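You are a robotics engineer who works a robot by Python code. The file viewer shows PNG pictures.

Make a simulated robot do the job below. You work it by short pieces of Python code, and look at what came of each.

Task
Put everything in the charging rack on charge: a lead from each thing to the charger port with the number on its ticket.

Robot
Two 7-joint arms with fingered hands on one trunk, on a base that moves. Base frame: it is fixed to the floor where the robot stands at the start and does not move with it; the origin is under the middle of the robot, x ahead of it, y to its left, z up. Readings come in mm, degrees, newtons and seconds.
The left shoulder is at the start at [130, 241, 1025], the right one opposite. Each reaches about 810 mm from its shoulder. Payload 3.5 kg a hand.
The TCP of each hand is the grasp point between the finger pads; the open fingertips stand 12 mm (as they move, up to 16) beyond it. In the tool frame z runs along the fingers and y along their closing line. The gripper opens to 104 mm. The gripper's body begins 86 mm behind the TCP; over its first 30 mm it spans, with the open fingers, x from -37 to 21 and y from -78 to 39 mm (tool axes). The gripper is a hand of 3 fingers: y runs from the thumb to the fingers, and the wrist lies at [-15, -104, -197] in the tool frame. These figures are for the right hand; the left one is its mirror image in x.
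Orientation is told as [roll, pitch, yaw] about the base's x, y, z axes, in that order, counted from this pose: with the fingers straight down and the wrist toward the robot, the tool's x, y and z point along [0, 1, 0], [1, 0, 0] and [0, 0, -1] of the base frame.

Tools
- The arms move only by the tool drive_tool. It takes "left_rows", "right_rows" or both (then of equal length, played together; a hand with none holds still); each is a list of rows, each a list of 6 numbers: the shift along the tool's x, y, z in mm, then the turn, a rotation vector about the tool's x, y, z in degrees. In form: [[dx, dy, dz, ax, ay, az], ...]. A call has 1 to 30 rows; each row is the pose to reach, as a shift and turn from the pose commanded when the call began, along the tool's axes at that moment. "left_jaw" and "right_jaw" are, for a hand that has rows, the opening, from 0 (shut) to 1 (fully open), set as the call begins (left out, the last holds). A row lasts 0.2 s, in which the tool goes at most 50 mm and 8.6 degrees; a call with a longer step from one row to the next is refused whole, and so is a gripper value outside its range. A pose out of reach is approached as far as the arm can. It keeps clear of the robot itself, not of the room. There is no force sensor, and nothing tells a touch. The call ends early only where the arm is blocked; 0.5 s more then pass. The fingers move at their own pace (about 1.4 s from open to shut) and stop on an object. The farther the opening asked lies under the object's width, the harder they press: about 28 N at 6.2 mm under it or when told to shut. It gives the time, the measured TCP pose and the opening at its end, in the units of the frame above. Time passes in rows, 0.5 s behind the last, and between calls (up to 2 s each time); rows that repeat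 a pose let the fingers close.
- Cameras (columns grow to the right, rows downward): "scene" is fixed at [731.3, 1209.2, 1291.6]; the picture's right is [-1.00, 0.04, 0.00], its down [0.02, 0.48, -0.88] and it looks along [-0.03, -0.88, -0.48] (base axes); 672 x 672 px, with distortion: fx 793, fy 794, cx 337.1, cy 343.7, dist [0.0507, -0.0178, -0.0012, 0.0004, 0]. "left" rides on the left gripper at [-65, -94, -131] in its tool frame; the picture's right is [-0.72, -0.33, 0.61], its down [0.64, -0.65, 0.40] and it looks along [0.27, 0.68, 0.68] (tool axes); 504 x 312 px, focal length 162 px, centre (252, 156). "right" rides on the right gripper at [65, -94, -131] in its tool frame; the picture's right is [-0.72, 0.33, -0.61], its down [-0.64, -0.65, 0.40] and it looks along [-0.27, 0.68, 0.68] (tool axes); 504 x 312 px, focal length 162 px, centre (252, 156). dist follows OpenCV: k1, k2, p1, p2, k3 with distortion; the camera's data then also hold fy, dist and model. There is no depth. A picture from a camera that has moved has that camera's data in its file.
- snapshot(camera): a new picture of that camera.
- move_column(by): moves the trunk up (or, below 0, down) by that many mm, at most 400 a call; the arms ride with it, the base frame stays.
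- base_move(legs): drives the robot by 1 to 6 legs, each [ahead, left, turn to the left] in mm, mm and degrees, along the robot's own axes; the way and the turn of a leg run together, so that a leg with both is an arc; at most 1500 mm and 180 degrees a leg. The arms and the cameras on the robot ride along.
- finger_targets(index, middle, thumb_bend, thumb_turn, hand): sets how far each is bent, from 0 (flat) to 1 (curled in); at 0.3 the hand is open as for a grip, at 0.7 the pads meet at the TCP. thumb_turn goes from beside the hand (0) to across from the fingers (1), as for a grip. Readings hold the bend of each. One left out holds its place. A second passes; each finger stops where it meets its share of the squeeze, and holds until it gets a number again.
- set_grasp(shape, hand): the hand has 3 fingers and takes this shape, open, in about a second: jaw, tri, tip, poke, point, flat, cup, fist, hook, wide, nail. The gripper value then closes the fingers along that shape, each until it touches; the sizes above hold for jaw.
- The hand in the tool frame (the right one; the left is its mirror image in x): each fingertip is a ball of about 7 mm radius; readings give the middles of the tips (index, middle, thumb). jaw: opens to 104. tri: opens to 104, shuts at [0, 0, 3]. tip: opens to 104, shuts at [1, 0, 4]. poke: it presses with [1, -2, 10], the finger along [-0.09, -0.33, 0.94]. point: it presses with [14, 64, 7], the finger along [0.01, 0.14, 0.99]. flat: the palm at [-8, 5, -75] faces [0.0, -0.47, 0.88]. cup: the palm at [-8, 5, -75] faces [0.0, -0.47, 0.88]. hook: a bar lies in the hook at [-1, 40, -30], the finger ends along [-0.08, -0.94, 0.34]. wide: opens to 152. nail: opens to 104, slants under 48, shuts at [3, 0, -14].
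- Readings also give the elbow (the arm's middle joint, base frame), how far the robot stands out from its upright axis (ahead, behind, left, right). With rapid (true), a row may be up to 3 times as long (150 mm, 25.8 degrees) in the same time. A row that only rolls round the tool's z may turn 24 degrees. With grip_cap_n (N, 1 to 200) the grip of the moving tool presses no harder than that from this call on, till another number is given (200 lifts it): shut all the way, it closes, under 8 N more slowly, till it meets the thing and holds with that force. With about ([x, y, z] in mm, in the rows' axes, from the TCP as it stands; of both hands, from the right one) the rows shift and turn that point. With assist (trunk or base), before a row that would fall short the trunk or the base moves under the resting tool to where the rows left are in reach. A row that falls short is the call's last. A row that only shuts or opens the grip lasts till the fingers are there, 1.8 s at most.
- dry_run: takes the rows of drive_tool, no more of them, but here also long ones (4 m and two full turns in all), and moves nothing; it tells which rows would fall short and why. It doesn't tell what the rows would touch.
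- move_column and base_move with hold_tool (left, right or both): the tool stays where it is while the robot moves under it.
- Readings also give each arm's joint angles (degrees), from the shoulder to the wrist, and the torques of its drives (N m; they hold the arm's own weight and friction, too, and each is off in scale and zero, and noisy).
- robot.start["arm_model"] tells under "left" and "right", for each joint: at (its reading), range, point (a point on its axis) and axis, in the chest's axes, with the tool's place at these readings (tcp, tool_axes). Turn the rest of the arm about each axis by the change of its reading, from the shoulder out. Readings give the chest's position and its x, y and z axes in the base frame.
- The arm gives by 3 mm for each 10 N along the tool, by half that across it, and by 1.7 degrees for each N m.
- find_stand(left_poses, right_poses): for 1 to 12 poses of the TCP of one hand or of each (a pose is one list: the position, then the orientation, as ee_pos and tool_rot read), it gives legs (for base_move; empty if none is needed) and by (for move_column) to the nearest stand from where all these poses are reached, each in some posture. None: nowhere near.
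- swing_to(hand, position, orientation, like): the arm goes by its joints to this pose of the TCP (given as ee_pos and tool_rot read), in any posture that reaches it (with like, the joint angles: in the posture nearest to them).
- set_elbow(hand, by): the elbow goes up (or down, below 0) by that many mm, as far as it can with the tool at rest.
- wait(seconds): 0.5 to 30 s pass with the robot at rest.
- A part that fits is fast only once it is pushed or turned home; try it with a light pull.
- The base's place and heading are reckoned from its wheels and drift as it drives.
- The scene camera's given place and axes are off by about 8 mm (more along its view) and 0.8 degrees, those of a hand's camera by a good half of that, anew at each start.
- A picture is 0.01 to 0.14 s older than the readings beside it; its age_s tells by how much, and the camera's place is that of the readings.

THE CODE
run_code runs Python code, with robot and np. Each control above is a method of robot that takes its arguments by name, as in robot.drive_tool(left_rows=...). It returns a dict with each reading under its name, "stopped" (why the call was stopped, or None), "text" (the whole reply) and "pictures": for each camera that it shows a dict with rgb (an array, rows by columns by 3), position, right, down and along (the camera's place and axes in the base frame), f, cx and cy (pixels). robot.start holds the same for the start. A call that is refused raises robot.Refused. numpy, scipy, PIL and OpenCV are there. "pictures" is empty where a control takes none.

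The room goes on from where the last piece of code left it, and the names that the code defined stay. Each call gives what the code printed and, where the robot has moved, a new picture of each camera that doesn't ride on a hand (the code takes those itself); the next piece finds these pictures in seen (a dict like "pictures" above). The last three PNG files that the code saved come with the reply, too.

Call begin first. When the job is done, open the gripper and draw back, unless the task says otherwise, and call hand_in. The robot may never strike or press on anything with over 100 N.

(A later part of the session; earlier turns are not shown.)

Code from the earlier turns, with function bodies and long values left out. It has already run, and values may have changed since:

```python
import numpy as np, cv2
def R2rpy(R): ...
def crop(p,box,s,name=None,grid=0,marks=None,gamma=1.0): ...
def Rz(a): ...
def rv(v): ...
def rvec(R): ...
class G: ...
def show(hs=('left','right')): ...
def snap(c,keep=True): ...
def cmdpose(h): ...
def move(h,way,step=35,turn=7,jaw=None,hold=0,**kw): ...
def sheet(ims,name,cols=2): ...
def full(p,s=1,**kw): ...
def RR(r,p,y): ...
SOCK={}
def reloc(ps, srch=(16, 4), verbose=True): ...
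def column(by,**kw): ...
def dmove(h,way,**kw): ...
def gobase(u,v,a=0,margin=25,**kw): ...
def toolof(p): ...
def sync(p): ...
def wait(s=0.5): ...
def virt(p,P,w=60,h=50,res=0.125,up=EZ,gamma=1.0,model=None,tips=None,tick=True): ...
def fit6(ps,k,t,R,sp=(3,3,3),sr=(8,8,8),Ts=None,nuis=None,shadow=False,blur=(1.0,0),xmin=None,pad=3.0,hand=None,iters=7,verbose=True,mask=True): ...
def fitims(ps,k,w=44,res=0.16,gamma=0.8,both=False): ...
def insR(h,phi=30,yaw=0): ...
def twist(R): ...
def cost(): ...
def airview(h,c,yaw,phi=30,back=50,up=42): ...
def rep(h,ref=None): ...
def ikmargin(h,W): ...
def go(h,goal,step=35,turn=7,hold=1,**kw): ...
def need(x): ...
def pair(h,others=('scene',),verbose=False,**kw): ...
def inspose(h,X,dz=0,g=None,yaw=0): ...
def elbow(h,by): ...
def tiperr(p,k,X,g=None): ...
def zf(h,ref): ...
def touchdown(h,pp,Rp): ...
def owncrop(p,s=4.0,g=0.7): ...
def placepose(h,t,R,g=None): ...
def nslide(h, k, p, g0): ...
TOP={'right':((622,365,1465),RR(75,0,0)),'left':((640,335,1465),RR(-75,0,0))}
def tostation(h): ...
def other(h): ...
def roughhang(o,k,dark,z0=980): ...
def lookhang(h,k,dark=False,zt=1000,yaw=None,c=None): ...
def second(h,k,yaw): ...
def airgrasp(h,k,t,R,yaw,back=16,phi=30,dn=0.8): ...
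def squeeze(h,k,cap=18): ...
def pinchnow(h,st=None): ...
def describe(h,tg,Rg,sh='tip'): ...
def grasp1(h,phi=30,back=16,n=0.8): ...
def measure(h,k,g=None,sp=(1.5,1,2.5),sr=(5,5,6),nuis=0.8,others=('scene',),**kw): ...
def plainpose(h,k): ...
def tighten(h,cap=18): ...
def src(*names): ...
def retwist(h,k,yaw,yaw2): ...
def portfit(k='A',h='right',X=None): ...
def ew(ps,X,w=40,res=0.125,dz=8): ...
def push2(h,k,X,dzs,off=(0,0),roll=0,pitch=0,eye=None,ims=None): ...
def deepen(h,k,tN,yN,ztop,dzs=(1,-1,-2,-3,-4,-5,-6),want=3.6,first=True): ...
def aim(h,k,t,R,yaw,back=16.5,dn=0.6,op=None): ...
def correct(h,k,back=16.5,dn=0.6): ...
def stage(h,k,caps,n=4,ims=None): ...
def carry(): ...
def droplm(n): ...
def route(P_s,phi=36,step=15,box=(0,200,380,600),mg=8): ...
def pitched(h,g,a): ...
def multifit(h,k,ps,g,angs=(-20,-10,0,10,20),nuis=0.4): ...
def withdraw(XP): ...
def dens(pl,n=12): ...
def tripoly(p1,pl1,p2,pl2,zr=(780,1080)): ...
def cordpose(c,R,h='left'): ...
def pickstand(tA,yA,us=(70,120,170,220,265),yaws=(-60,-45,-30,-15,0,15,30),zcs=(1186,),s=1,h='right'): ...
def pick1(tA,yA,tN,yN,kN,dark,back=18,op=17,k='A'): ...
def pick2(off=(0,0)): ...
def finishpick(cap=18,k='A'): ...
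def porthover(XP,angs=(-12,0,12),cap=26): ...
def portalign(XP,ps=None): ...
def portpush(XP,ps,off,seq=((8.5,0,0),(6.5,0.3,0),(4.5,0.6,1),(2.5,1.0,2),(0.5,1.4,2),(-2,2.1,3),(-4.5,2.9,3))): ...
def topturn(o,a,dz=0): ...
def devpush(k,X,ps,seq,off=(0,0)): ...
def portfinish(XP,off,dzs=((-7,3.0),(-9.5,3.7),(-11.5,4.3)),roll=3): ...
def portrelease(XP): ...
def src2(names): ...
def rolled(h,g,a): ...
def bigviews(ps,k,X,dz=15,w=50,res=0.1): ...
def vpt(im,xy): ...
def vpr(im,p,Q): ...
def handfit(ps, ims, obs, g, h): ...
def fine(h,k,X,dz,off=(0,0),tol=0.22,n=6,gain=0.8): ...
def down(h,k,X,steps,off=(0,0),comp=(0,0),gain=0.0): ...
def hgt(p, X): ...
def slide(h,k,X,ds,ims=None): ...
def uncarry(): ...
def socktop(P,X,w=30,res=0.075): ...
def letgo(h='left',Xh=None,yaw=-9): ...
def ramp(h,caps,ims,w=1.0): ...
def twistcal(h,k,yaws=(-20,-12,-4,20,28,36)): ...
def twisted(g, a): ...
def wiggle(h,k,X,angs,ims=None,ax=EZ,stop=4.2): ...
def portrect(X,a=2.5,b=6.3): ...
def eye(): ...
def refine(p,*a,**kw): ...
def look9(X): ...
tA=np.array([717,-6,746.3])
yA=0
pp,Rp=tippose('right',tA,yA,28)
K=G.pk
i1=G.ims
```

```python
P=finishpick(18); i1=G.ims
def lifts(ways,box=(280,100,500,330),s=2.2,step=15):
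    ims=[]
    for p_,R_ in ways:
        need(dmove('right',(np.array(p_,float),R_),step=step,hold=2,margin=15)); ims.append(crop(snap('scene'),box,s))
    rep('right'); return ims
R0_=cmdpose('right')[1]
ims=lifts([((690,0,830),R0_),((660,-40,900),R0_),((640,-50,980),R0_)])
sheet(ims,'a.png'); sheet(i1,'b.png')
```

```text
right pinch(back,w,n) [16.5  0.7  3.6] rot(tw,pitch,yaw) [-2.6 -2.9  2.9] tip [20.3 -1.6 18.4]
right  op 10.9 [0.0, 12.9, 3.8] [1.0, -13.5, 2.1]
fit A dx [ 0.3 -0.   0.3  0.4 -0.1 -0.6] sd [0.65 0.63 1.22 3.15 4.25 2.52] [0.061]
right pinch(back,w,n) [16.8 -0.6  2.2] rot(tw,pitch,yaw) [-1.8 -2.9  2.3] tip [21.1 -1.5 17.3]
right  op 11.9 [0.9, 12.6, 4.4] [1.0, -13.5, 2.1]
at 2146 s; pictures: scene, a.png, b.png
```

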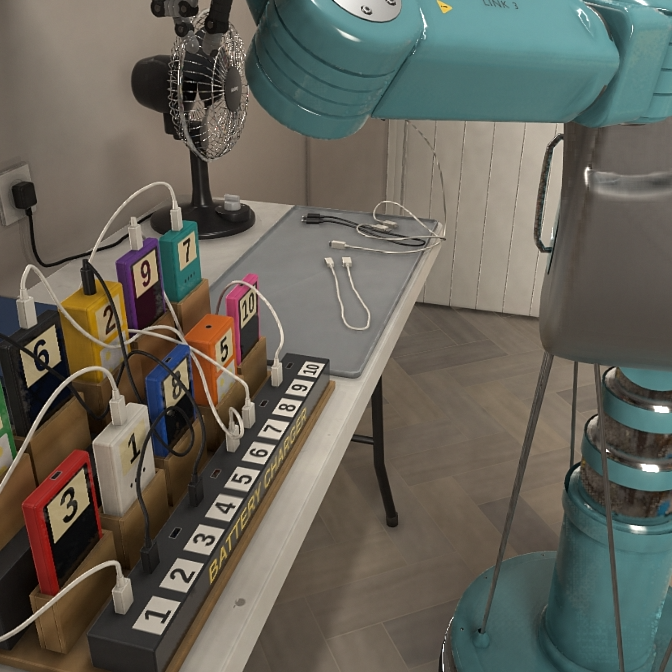

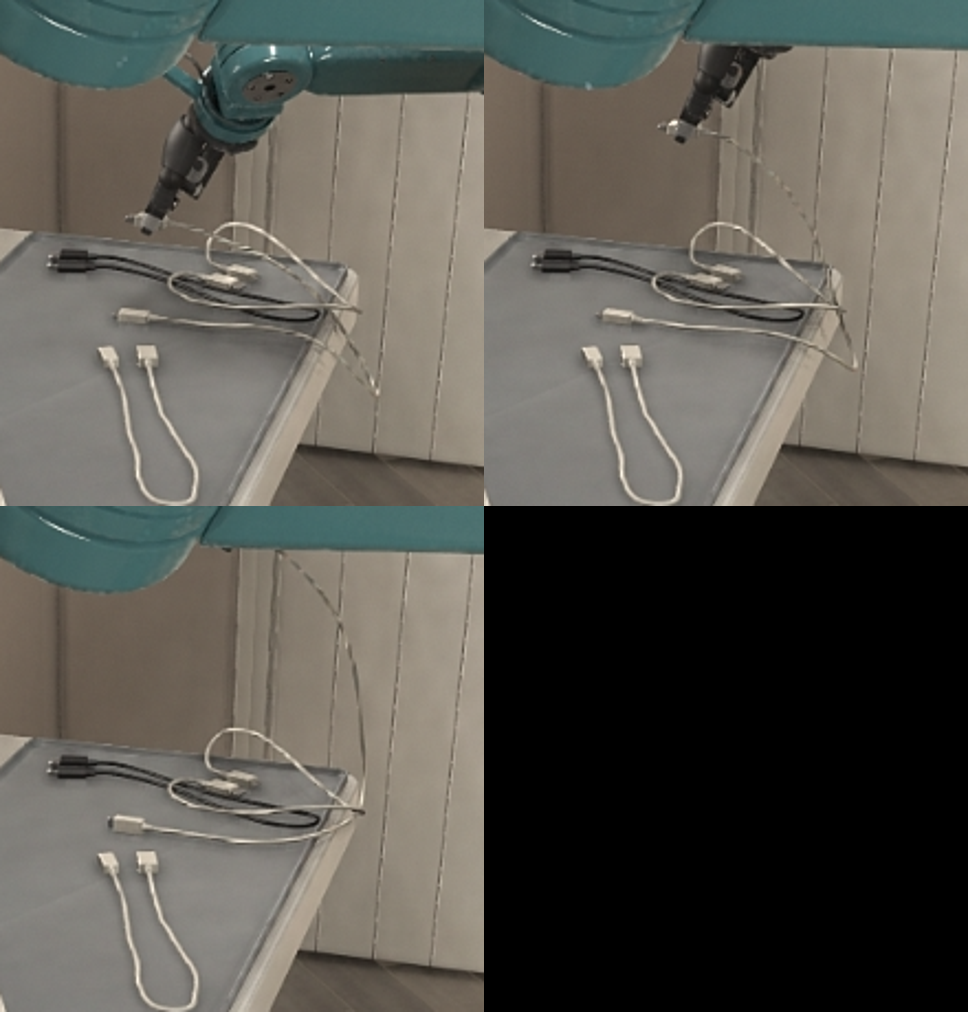

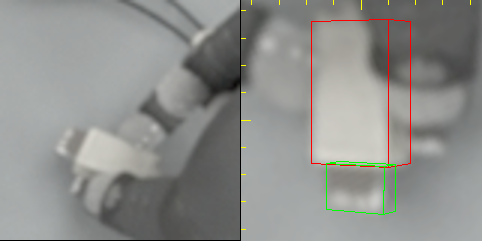

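```python
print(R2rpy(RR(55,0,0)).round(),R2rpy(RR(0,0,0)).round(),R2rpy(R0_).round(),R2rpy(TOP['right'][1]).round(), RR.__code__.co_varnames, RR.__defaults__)
ims=lifts([((620,-45,1030),R0_),((610,-40,1080),R0_)],box=(300,120,480,300),s=2.8,step=10)
sheet(ims,'a.png'); full(snap('right'),2).save('b.png')
```

```text
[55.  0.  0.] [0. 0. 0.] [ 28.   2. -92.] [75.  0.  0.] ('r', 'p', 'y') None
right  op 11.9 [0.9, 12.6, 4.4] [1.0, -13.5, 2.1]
at 2151 s; pictures: scene, a.png, b.png
```

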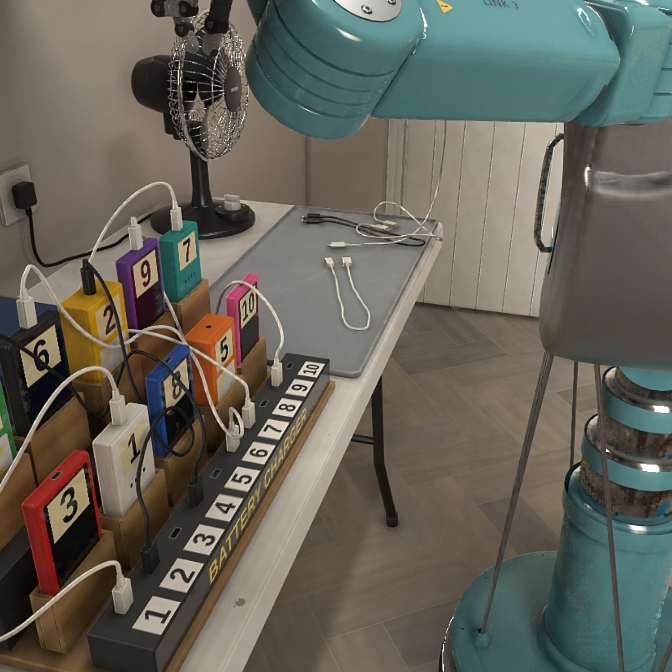

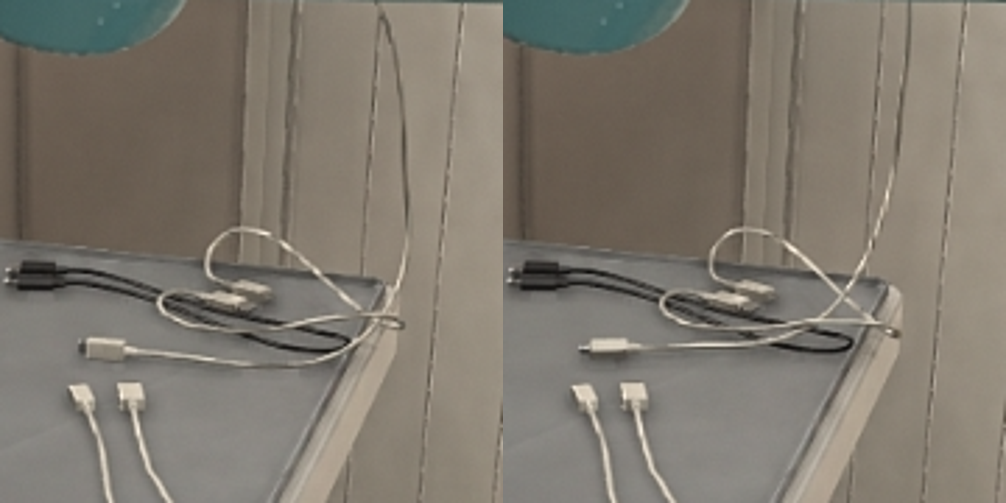

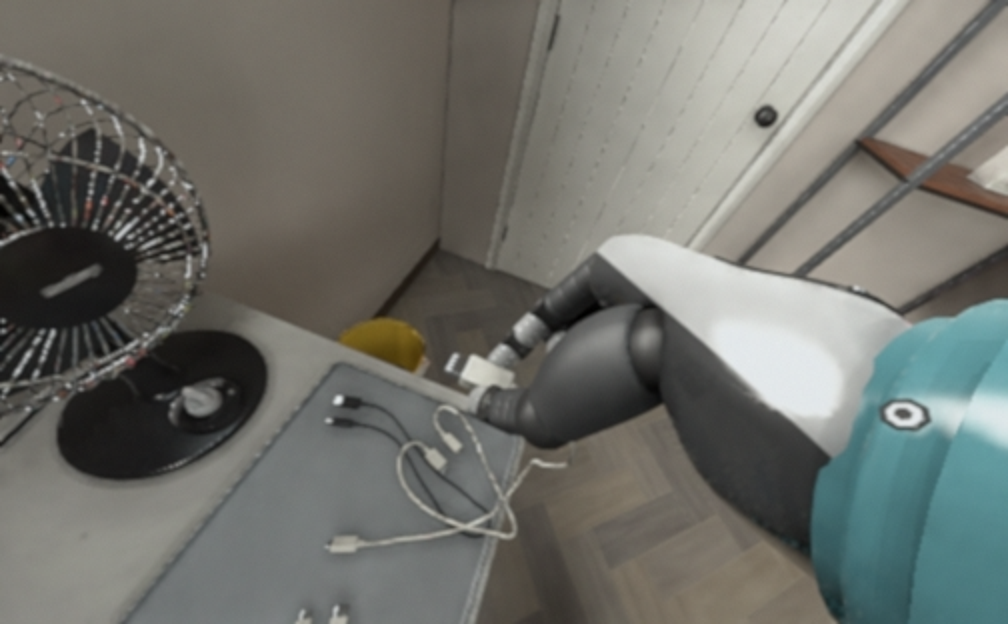

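```python
def slerp(A,B,f): return A@rv(rvec(A.T@B)*f)
Rf=RR(55,0,0); ways=[((610,-50,1125),slerp(R0_,Rf,0.2)),((610,-60,1165),slerp(R0_,Rf,0.4)),((610,-60,1205),slerp(R0_,Rf,0.55))]
print(ikmargin('right',[(np.array(a,float),b) for a,b in ways]).round())
ims=lifts(ways,box=(300,120,480,300),s=2.8,step=10)
sheet(ims,'a.png')
```

```text
[25. 25. 25.]
right  op 12.2 [0.9, 12.6, 4.4] [0.6, -14.0, 3.8]
at 2156 s; pictures: scene, a.png
```

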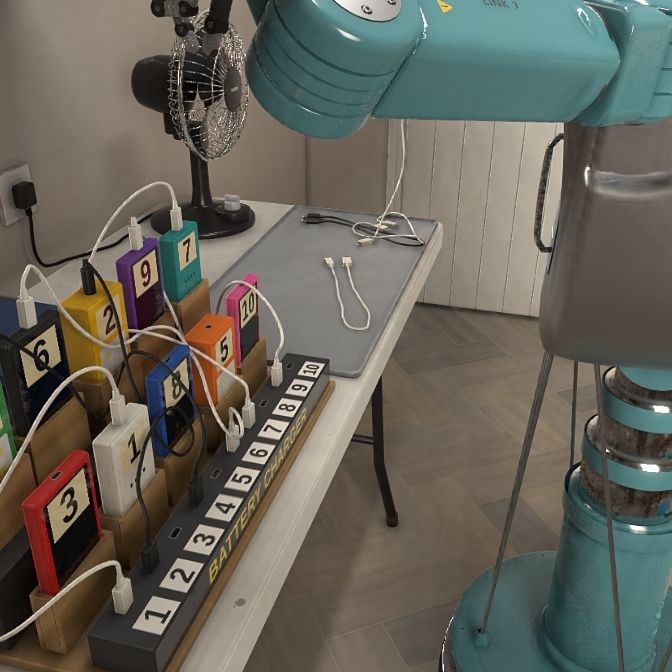

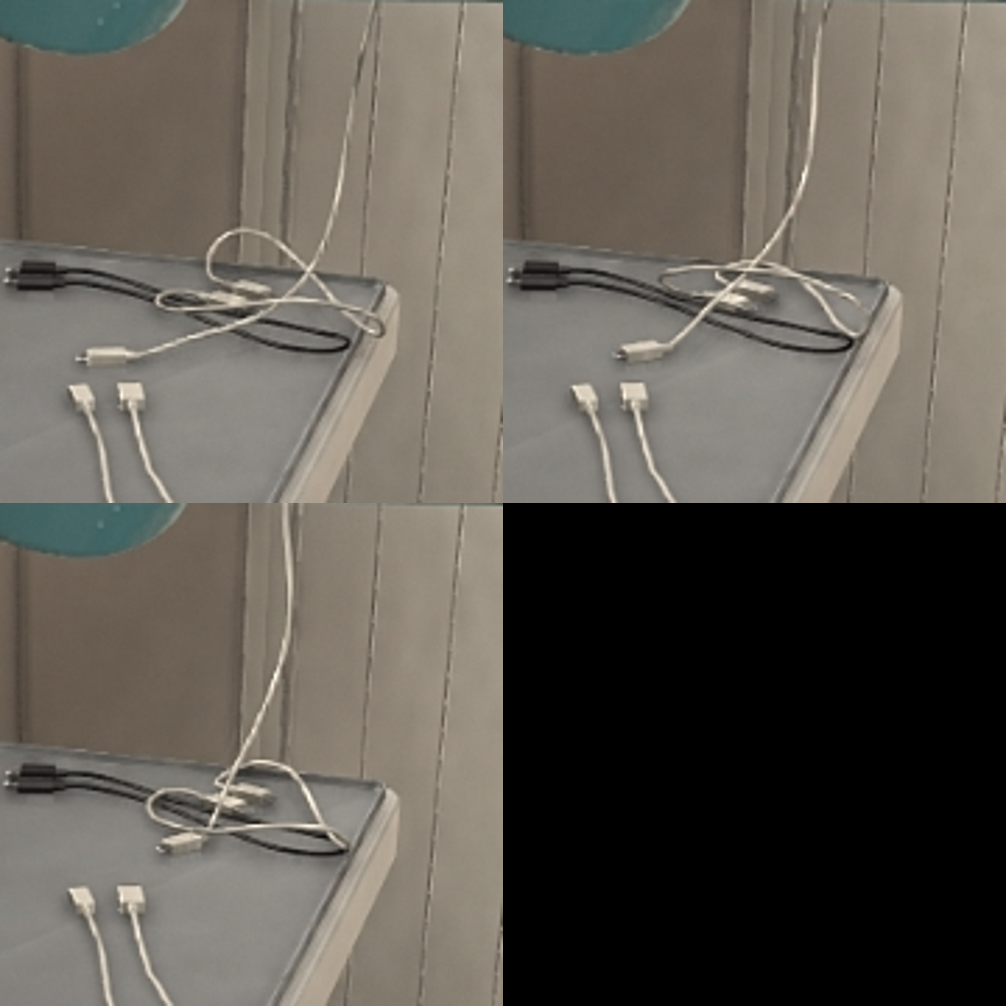

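```python
ways=[((615,-90,1225),slerp(R0_,Rf,0.65)),((615,-90,1250),slerp(R0_,Rf,0.75)),((615,-70,1280),slerp(R0_,Rf,0.85)),((615,-50,1320),Rf)]
print(ikmargin('right',[(np.array(a,float),b) for a,b in ways]).round())
ims=lifts(ways,box=(300,120,480,300),s=2.8,step=7)
sheet(ims,'a.png')
```

```text
[25. 25. 25. 23.]
right  op 12.3 [0.9, 12.6, 4.4] [1.7, -14.5, 3.3]
at 2165 s; pictures: scene, a.png
```

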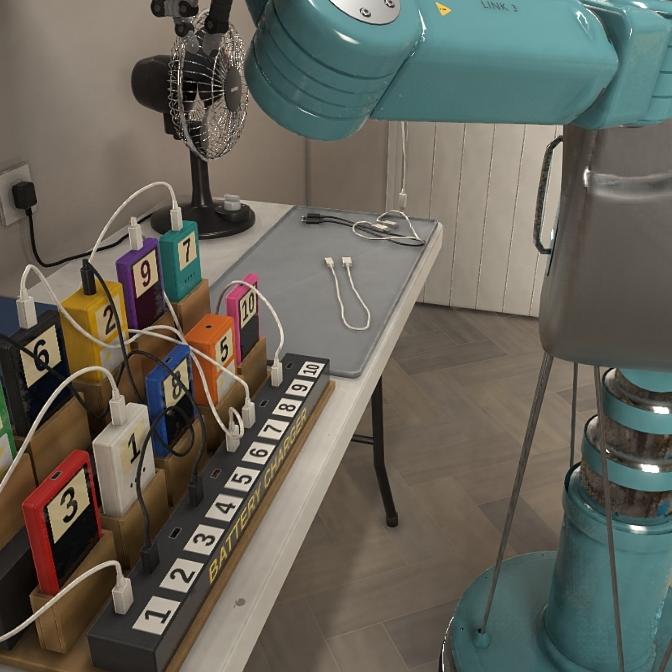

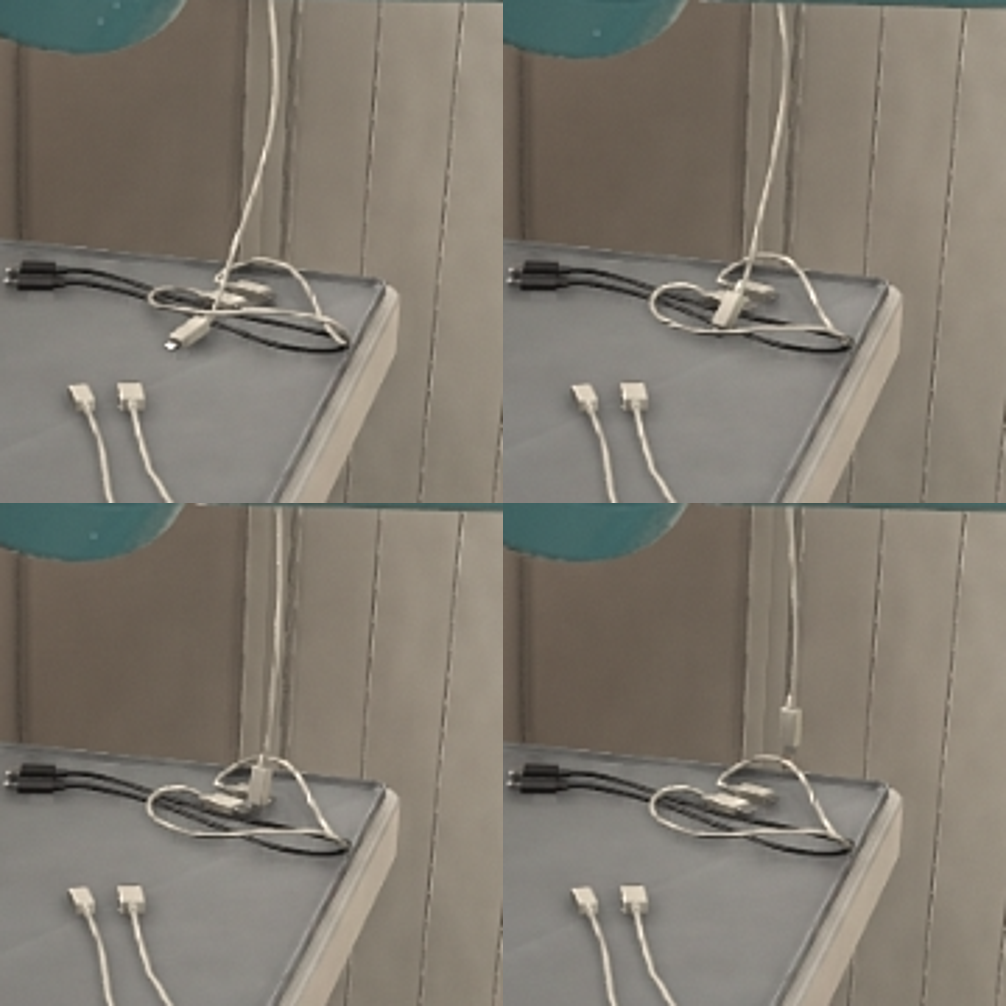

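```python
need(dmove('right',(np.array([630,0,1360.]),Rf),step=20,margin=15))
need(go('right',((670,300,1380),RR(65,0,0)),step=25)); tostation('right')
need(go('right',((622,365,1500),TOP['right'][1]),step=20)); wait(3); reloc([snap('left'),snap('right')]); show(); rep('right')
t,R,tw=lookhang('left','C',False,yaw=32); sheet(G.ims,'a.png')
```

```text
left dx [ 0.46  0.53 -0.08 -0.05  0.    0.17] lm 10/10 med 0.08
right dx [-2.05 -2.15 -0.05 -0.02  0.    0.16] lm 2/2 med 0.07
left [ 515.   695.5 1222.1] rpy [-0.2  0.1  0.3] open 6.4 q [87, 55, -38, 114, 71, -110, 44]
right [ 624.8  366.9 1499.5] rpy [74.6 -0.   0.3] open 11.7 q [104, 13, -24, 67, 71, -76, 74]
base [ 48.3 396.7   0.5] chest [  85.  398. 1233.] t 2184.8
right  op 11.7 [0.9, 12.6, 4.4] [0.6, -13.3, 4.0]
hang [635.8 303.9 967.5] [0.85]
settled after 2
left dx [ 0.3  -0.62 -0.19  0.06  0.1  -0.14] lm 3/4 med 0.12
hang [ 620.6  348.2 1000. ] [0.91 0.91]
[(7.7, -48), (7.4, -46), (5.0, 58), (4.6, 63)]
t [621.9 347.2 986.4] axis [ 0.01 -0.01 -1.  ] twist 63.3 sd [0.5 1.2 0.7 2.7 0.9 0.9] nuis [-0.1 -0.1]
twist 63
at 2195 s; pictures: scene, a.png
```

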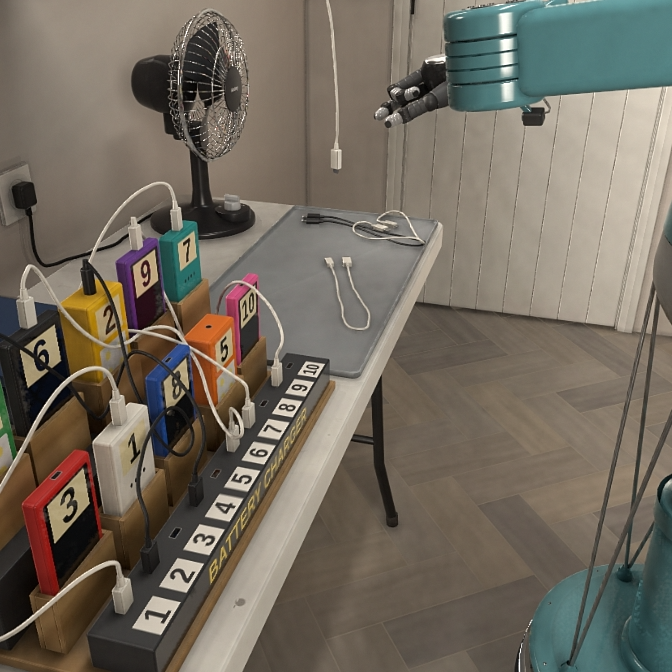

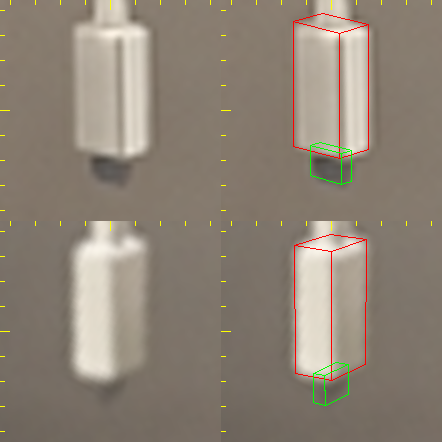

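```python
G.top0=cmdpose('right')
topturn('right',-50)
t,R,tw=lookhang('left','C',False,yaw=32); sheet(G.ims,'a.png')
```

```text
[25. 24.]
right  op 12.0 [0.9, 12.6, 4.4] [0.6, -13.3, 4.0]
hang [632.6 306.8 987.1] [0.92]
settled after 2
left dx [ 0.07 -0.5  -0.66  0.03  0.19 -0.1 ] lm 3/4 med 0.14
hang [620.5 348.6 999.3] [0.92 0.9 ]
[(7.3, -48), (7.3, -45), (11.2, 46), (4.3, 63)]
t [622.1 346.7 986.8] axis [ 0.01 -0.01 -1.  ] twist 62.8 sd [0.5 1.2 0.8 2.5 0.9 0.9] nuis [-0.1 -0.6]
twist 63
at 2208 s; pictures: scene, a.png
```

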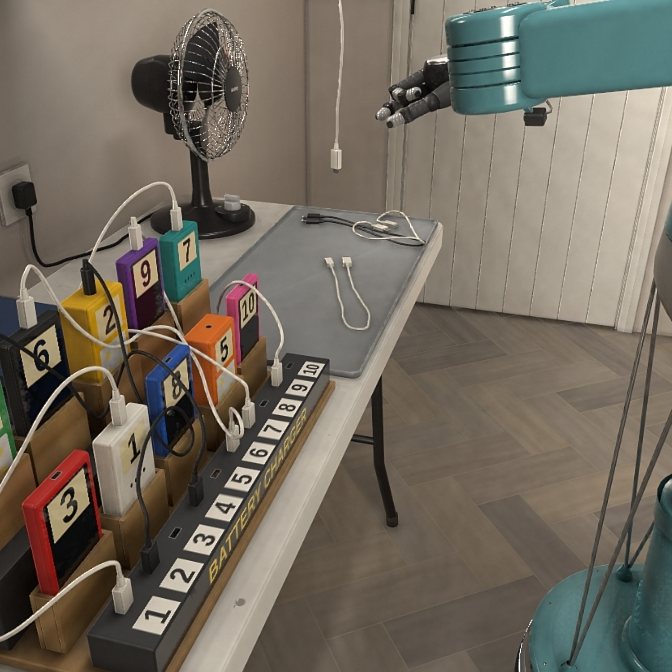

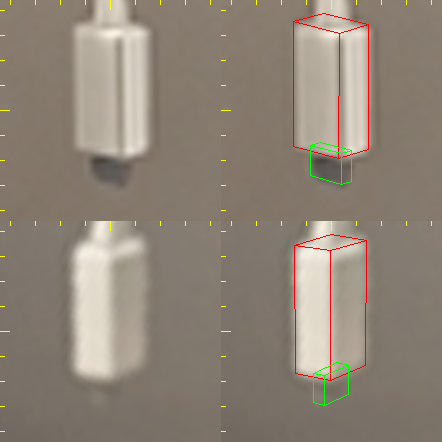

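```python
topturn('right',50)
t,R,tw=lookhang('left','C',False,yaw=25,c=np.array([620.5,348.6,999.3])); t,R=second('left','C',yaw=-15); tw=(twist(R)+90)%180-90
c=retwist('left','C',tw-90,-66); i1=G.ims; wait(2)
t,R,tw=lookhang('left','C',False,yaw=32,c=c); sheet(i1+G.ims,'a.png')
```

```text
[25. 25.]
right  op 12.0 [1.6, 12.0, 3.6] [0.5, -13.3, 2.9]
settled after 2
left no landmarks
hang [ 620.5  349.6 1000.3] [0.9  0.91]
[(9.5, -51), (10.1, -26), (11.8, 43), (5.3, 63)]
t [621.7 348.6 987.6] axis [ 0.01 -0.   -1.  ] twist 63.4 sd [0.6 1.3 0.6 2.9 0.9 1. ] nuis [-0.2 -0.9]
twist 63
fit C dx [ 0.5 -0.1 -0.4 -3.4 -0.6 -0.6 -0.7 -0.3  0.6 -0. ] sd [0.45 1.24 0.43 2.13 0.79 1.21] [0.076, 0.055, 0.101]
t [621.8 349.  987.1] axis [-0.   -0.01 -1.  ] twist 67
left  op 0.3 [-1.2, 9.7, 4.6] [0.2, -11.2, 3.9]
settled after 2
left dx [ 0.29 -0.78 -0.57 -0.    0.15 -0.17] lm 3/4 med 0.12
hang [620.8 353.1 999.1] [0.91 0.96]
[(7.6, -53), (5.4, 3), (5.8, 22), (6.6, 73)]
t [622.1 352.9 985.3] axis [ 0.03  0.01 -1.  ] twist 3.0 sd [0.5 0.7 1.1 1.8 1.  1.1] nuis [-0.1 -0.4]
twist 3
at 2245 s; pictures: scene, a.png
```

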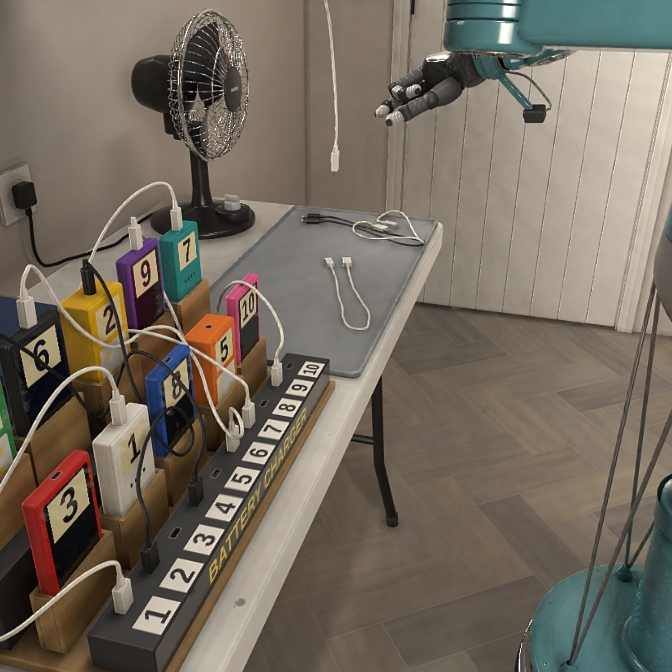

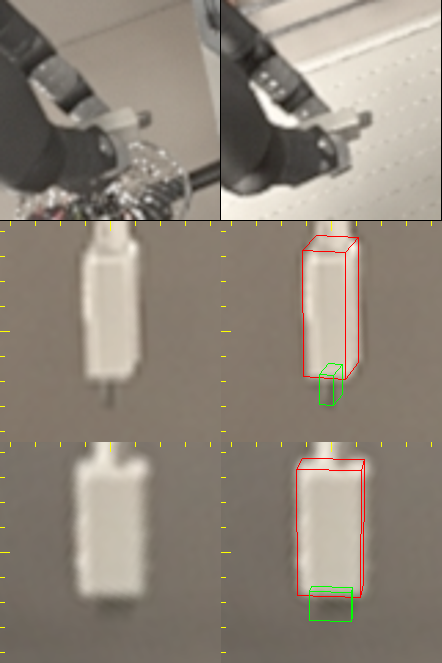

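```python
def second2(h,k,yaw,tws):
    t,R=G.hang; c=t-R[:,0]*13; G.keep=[(c,c+[0,0,430],3)]
    need(go(h,airview(h,c,yaw,back=58,up=45),hold=2,margin=20)); G.keep=[]
    P=snap(h); refine(P); ps=G.hv+[P]; out=[]; tw0=(twist(R)+90)%180-90
    for a in tws:
        r=fit6(ps,k,t,R@rv(np.array([-(a-tw0),0,0.])),sp=(4,4,4),sr=(8,6,6),nuis=[1.5,1.2,0],blur=(2,1,0),iters=5,verbose=False); out.append((cost(),r,G.fit)); print(round(cost()*1000,1),round(twist(r[1])))
    c_,(t,R),G.fit=min(out,key=lambda o:o[0]); G.ims=fitims(ps,k,res=0.2,both=True); sync(P)
    tw=(twist(R)+90)%180-90; print('t',t.round(1),'axis',R[:,0].round(2),'twist',round(tw)); G.hang=(t,R); return t,R,tw
t,R,tw=second2('left','C',-5,(3,13,24)); sheet(G.ims,'a.png')
```

```text
8.2 4
7.5 12
8.1 21
t [622.2 352.4 986.3] axis [ 0.02  0.02 -1.  ] twist 12
at 2248 s; pictures: scene, a.png
```

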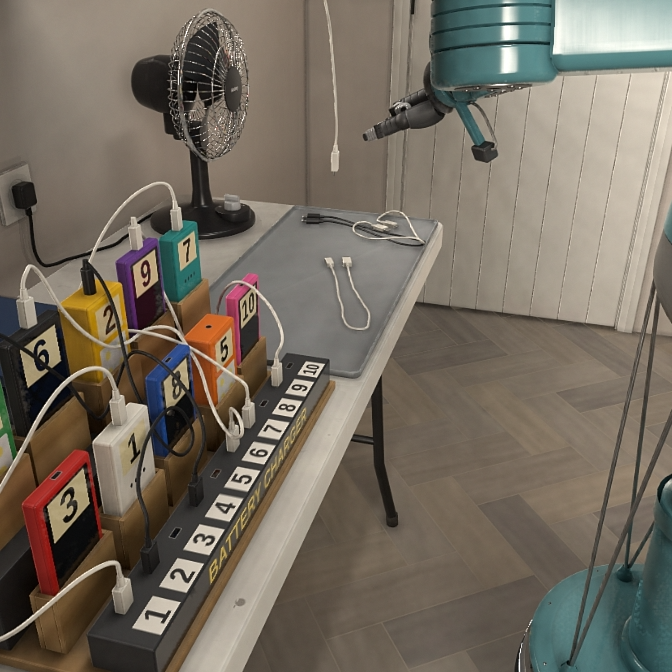

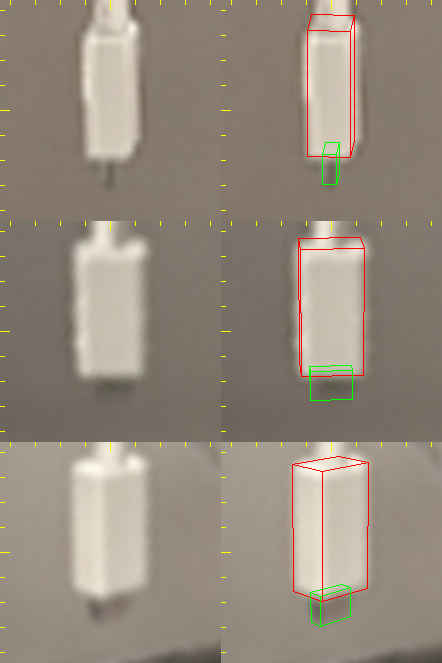

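```python
g=aim('left','C',t,R,tw,back=15,dn=0.7); correct('left','C',back=15,dn=0.7)
ims=[]; ramp('left',[6,10,13,16],ims,w=0.6)
plainpose('left','C'); G.ims=[]; ps=measure('left','C',sp=(1.5,1,2.5),sr=(4,5,5)); rep('left')
sheet(ims+G.ims,'a.png')
```

```text
fit C dx [-0.6 -1.5 -1.4  0.3 -0.1  1.6 -0.5 -0.5] sd [0.58 0.75 1.   3.36 1.44 2.11] [0.052, 0.072]
left pinch(back,w,n) [14.3  1.9  2.2] rot(tw,pitch,yaw) [ 0.3 -0.1  1.6] tip [-18.4  -0.8  17.1]
shift [1.  2.1 0.7]
left  op 1.8 [-1.1, 10.9, 5.0] [0.0, -13.0, 4.3]
fit C dx [ 0.  -0.1 -1.7 -0.7  0.1 -0.9] sd [0.77 0.66 1.54 5.84 3.82 5.19] [0.04]
left pinch(back,w,n) [15.  -0.2  2.3] rot(tw,pitch,yaw) [-0.7  0.1 -0.9] tip [-18.8  -1.   17.6]
6 op 3.4 [-0.7, 10.0, 5.4] [0.0, -13.0, 4.3] [0.66, 1.0, 0.68, 1.0]
10 op 2.9 [-0.7, 10.0, 5.4] [-1.1, -11.3, 4.0] [0.66, 1.0, 0.68, 1.0]
13 op 2.9 [-3.1, 10.5, 5.7] [-1.1, -11.3, 4.0] [0.66, 1.0, 0.69, 1.0]
16 op 2.9 [-1.8, 11.2, 4.8] [-1.6, -11.7, 3.6] [0.66, 1.0, 0.68, 1.0]
fit C dx [ 0.9  0.1  2.5  0.2  0.1  1.5 -0.2 -0.2] sd [0.62 0.77 0.87 3.49 1.56 3.54] [0.043, 0.106]
left pinch(back,w,n) [15.9  1.  -0.2] rot(tw,pitch,yaw) [-0.5  0.3  0.6] tip [-20.8  -0.7  15.9]
left  op 2.9 [-1.8, 11.2, 4.8] [-1.6, -11.7, 3.6]
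at 2261 s; pictures: scene, a.png
```

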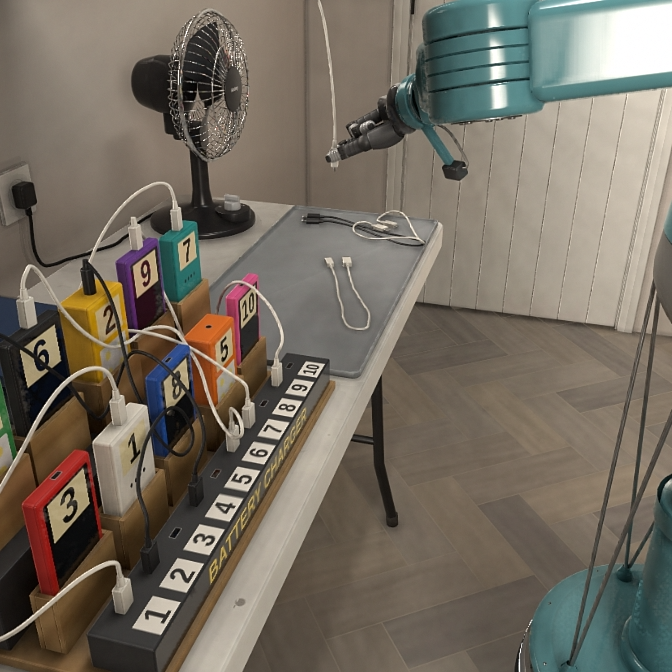

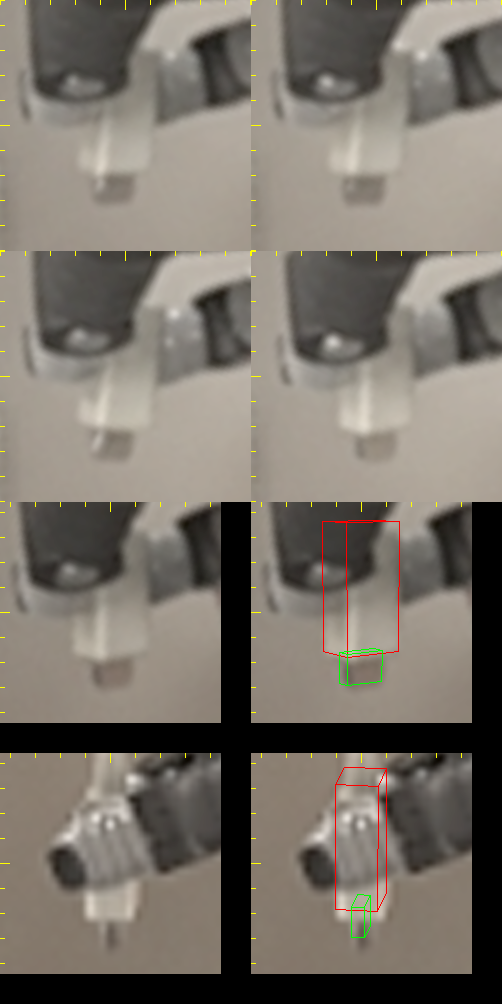

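```python
carry(); X=np.array(SOCK[8],float); print(X)
need(gobase(50,X[1]-170,0)); column(-45,hold_tool='both'); reloc([snap('left'),snap('right')])
need(go('right',((600,X[1]-290,1120),insR('right',38,0))))
need(go('left',inspose('left',X,110),hold=2)); show(); rep('left')
ps=pair('left'); sheet([virt(ps[0],X+[0,0,30],240,200,0.4),virt(ps[1],X+[0,0,30],240,200,0.4)],'a.png')
```

```text
left  op 3.4 [-2.3, 8.4, 5.0] [-2.1, -12.5, 3.6]
right  op 11.7 [1.0, 11.8, 4.4] [0.3, -14.2, 2.4]
[675.1  763.16 901.74]
left dx [-0.58  1.96 -1.12  0.11  0.07 -0.14] lm 11/11 med 0.08
right dx [-0.61  1.33  0.1   0.05 -0.   -0.34] lm 9/9 med 0.09
left [ 669.4  763.6 1032.4] rpy [ 59.8   0.8 -90.5] open 3.4 q [110, 53, -113, 107, 48, -13, -23]
right [ 599.1  473.  1120.9] rpy [-52.1  -0.1  90.2] open 11.9 q [67, 39, -36, 120, 62, -72, -46]
base [ 50.3 594.7  -0.1] chest [ 100.  595. 1190.] t 2288.0
left  op 3.4 [-2.3, 8.4, 5.0] [-2.1, -12.5, 3.6]
at 2288 s; pictures: scene, a.png
```

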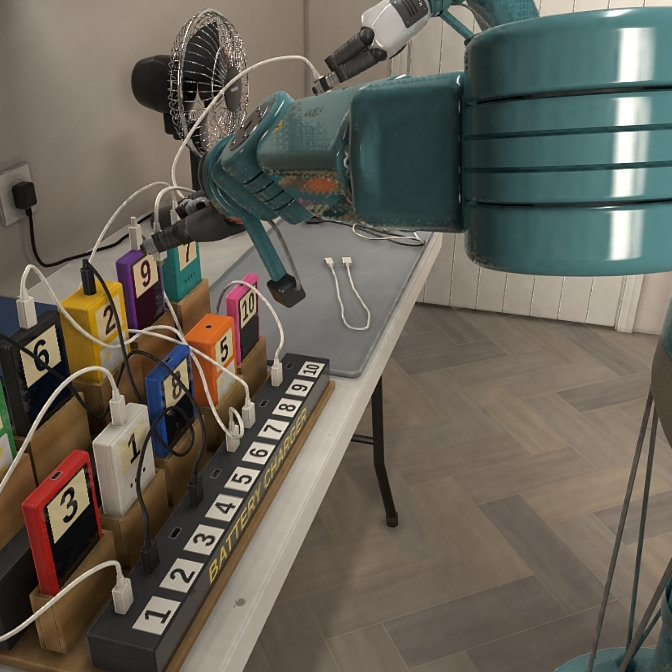

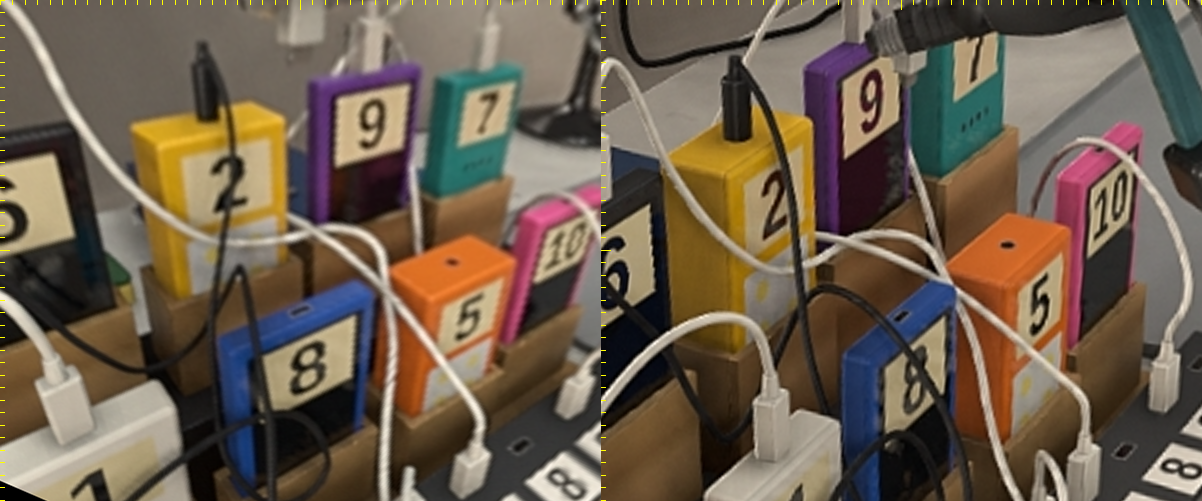

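```python
elbow('left',-40)
need(go('right',((590,X[1]-280,1070),insR('right',38,0))))
need(dmove('left',inspose('left',X,26),step=10,hold=2,margin=3)); show()
ps=pair('left'); multifit('left','C',ps,G.g['left'],angs=(-6,0,6),nuis=0.6); print(*[x.round(1) for x in tiperr(ps[0],'C',X)],ps[0]['nlm']); rep('left')
V=bigviews(ps,'C',X,dz=28,w=66,res=0.13); sheet(V,'a.png')
```

```text
left [669.6 761.4 946.2] rpy [ 59.7   0.3 -90.5] open 3.4 q [82, 53, -91, 102, 42, -15, -33]
right [ 589.2  483.9 1071.1] rpy [-52.    0.   90.2] open 12.3 q [60, 40, -39, 124, 55, -68, -45]
base [ 50.3 594.7  -0.1] chest [  99.  594. 1187.] t 2294.6
[19.1, 19.3, 19.6]
left pinch(back,w,n) [16.4 -1.9 -0.3] rot(tw,pitch,yaw) [-0.5 -2.6 -5.8] tip [-21.9  -2.1  15.1]
[-4.6  0.7 18.2] [6.4 3.1 0.3] 19
left  op 3.4 [-2.3, 8.4, 5.0] [-2.8, -12.2, 4.5]
at 2295 s; pictures: scene, a.png
```

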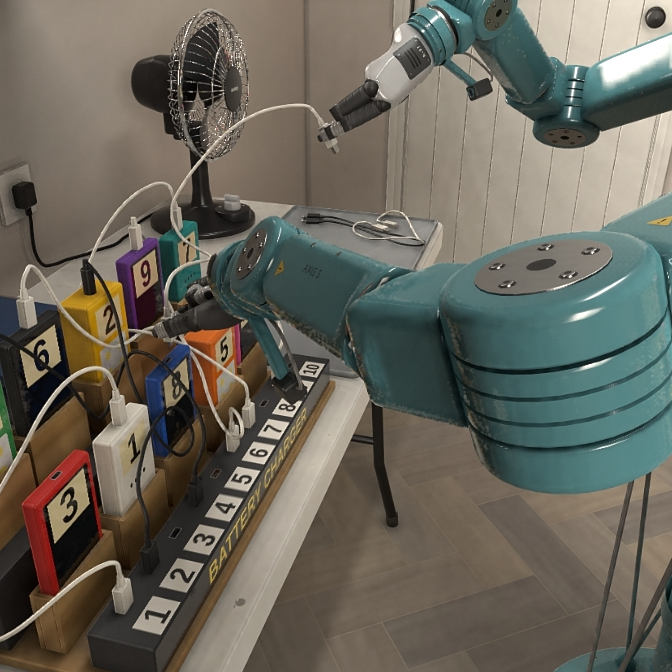

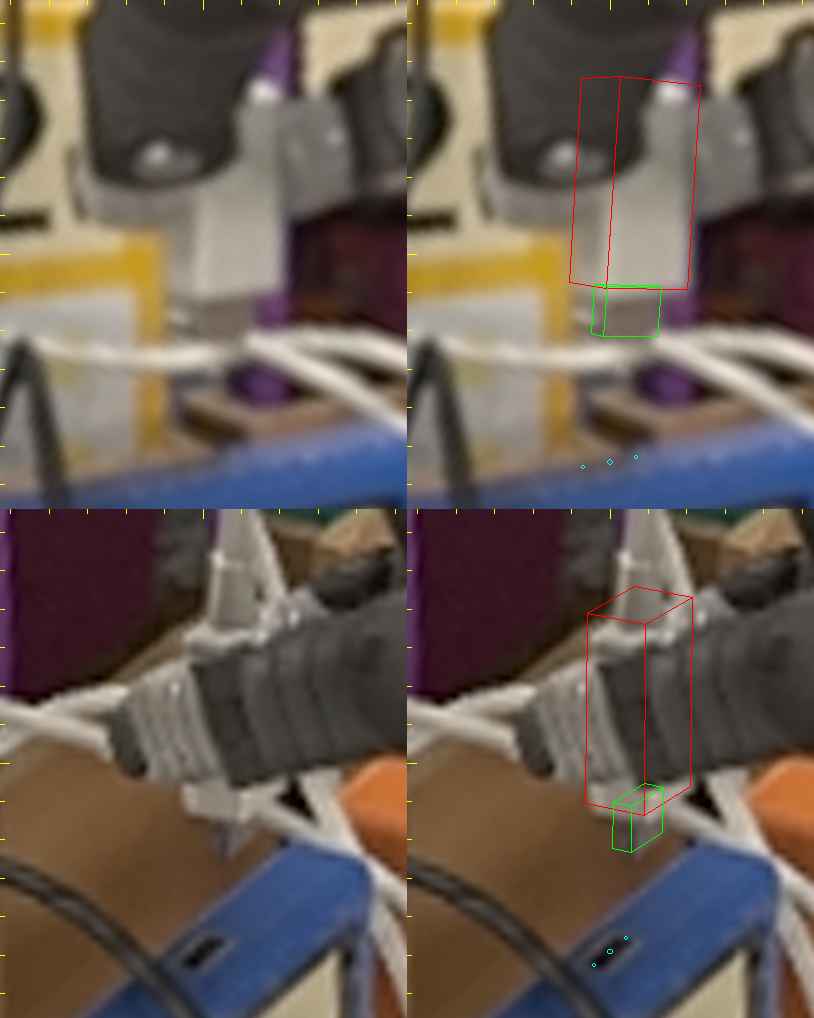

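```python
g0=rolled('left',G.g['left'],6.0); g0=pitched('left',g0,2.5); describe('left',*g0)
g=handfit(ps,[V[0],V[2]],[(0,0,222,294,3,3),(0,-24,223,105,4,30),(1,0,236,807-509,3,6),(1,-26,235,633-509,3,8)],g0,'left')
G.g['left']=g; print(*[x.round(1) for x in tiperr(ps[0],'C',X)])
sheet(bigviews(ps,'C',X,dz=28,w=66,res=0.13),'a.png')
```

```text
left pinch(back,w,n) [16.4 -1.9 -0.3] rot(tw,pitch,yaw) [-0.7 -0.   0.2] tip [-21.3   0.4  16. ]
[ 1.1 -2.   1.5  1.1  1.4] [ 0.2  0.4 -0.4  0.  -0.2 -0.4  0.3 -0.8  0.4 -0.7  0.5  0.1  0.1]
left pinch(back,w,n) [17.4  0.6 -2.1] rot(tw,pitch,yaw) [-0.7  1.1  1.6] tip [-23.   -1.5  15.4]
[-5.   0.2 17.1] [-1.  -0.5  0.4]
at 2295 s; pictures: a.png
```

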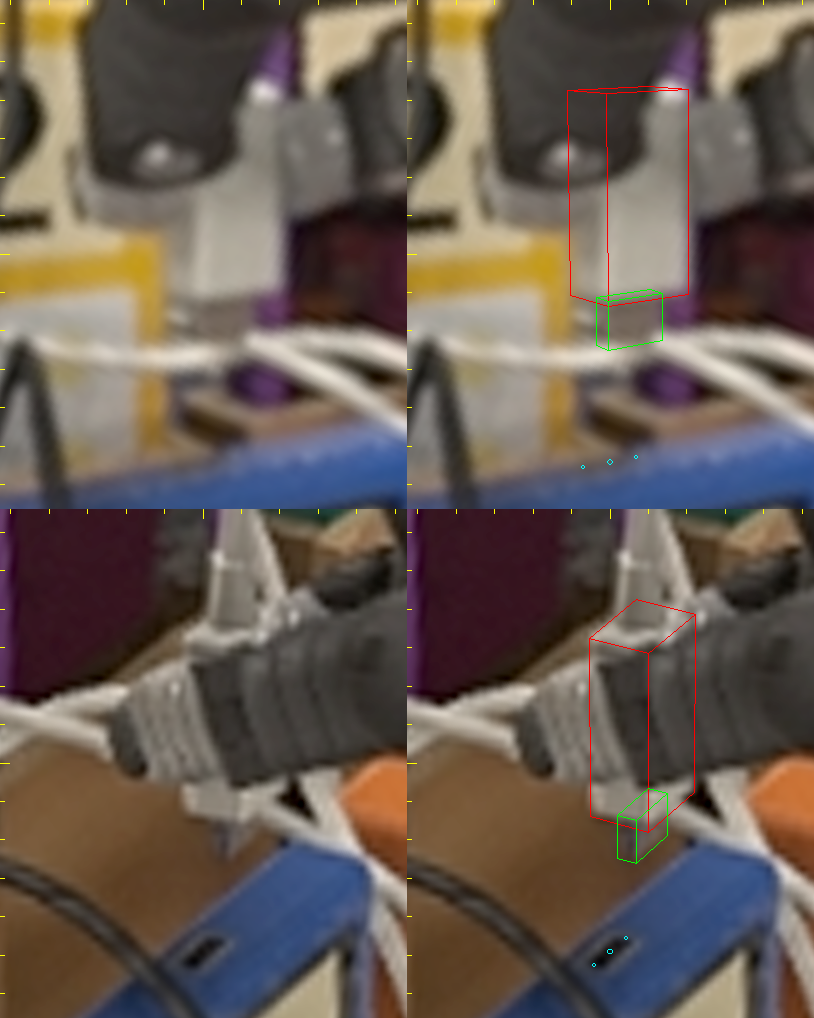

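```python
G.g['left']=twisted(G.g['left'],-3)
sync(ps[0]); need(move('left',inspose('left',X,17),step=5,turn=3,hold=2))
p=fine('left','C',X,11.5,gain=0.7,tol=0.3,n=5)
ps=pair('left'); print(*[x.round(1) for x in tiperr(ps[0],'C',X)]); rep('left')
V=bigviews(ps,'C',X,dz=13,w=44,res=0.088); sheet(V,'a.png')
```

```text
[1.03 0.91 7.09] [ 0.42 -0.05  1.43] [ 0.21 -0.09  0.26] 
[ 0.4 -0.2  5.3] [ 0.  -0.2  0. ]
left  op 3.4 [-2.3, 8.4, 5.0] [-2.7, -11.6, 3.7]
at 2297 s; pictures: scene, a.png
```

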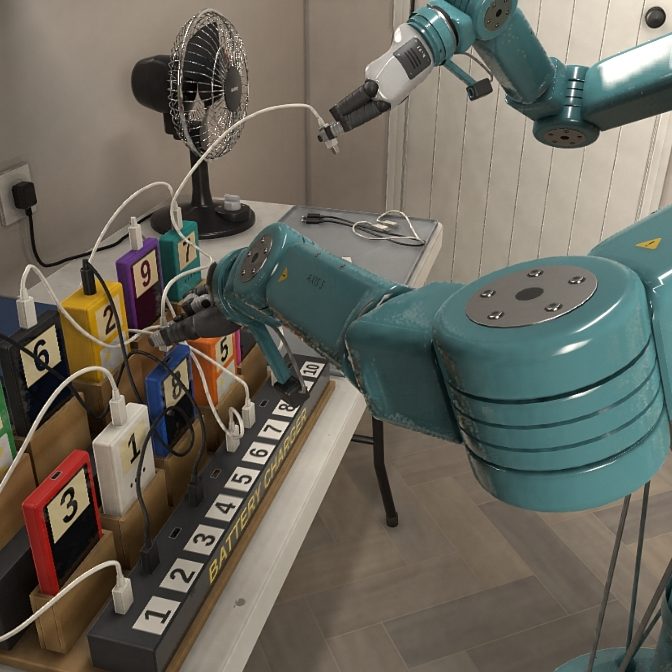

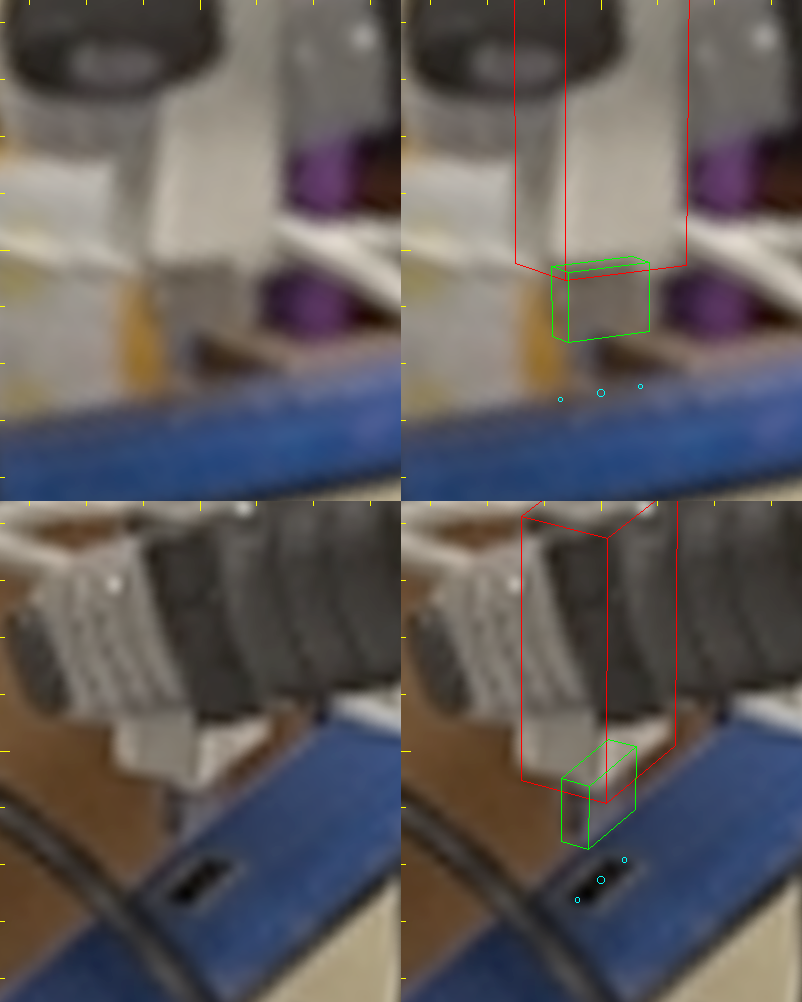

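```python
def shiftg(h,p,d):
    a,B=toolof(p); g=G.g[h]; G.g[h]=(g[0]+B.T@np.array(d,float),g[1])
shiftg('left',ps[0],(0.3,0.25,1.1))
p=fine('left','C',X,7.6,gain=0.6,tol=0.27,n=6); G.tq0=np.array(G.st['left_joint torques']); ims=ew([p,snap('scene')],X,dz=10)
p=slide('left','C',X,[(0,0,-1.4),(0,0,-1.4),(0.1,0.1,-1.4)],ims)
p=slide('left','C',X,[(0.1,0.2,-1.5)],ims)
sheet(ims,'a.png')
```

```text
[0.72 0.01 5.13] [ 0.43 -0.19  2.  ] [-0.47 -0.71  0.66] [ 0.38 -0.17  0.84] [ 0.27  0.65 -0.08] [ 0.14  0.77 -0.29] [-0.22 -0.07 -0.22] 
(0, 0, -1.4) is 6.66 pic 6.2 xy [-0.33 -0.32] F [ 0.4 -0.6  0.6] [-2.7, -11.6, 3.7]
(0, 0, -1.4) is 5.84 pic 5.2 xy [-0.76  0.41] F [-1.  -0.2  2.2] [-2.7, -11.6, 3.7]
(0.1, 0.1, -1.4) is 5.44 pic 4.8 xy [-0.12  0.43] F [ 0.7 -0.6  2. ] [-2.7, -11.6, 3.7]
(0.1, 0.2, -1.5) is 4.62 pic 4.7 xy [ 0.42 -0.15] F [-1.2 -0.1  4.2] [-2.7, -11.6, 3.7]
at 2304 s; pictures: scene, a.png
```

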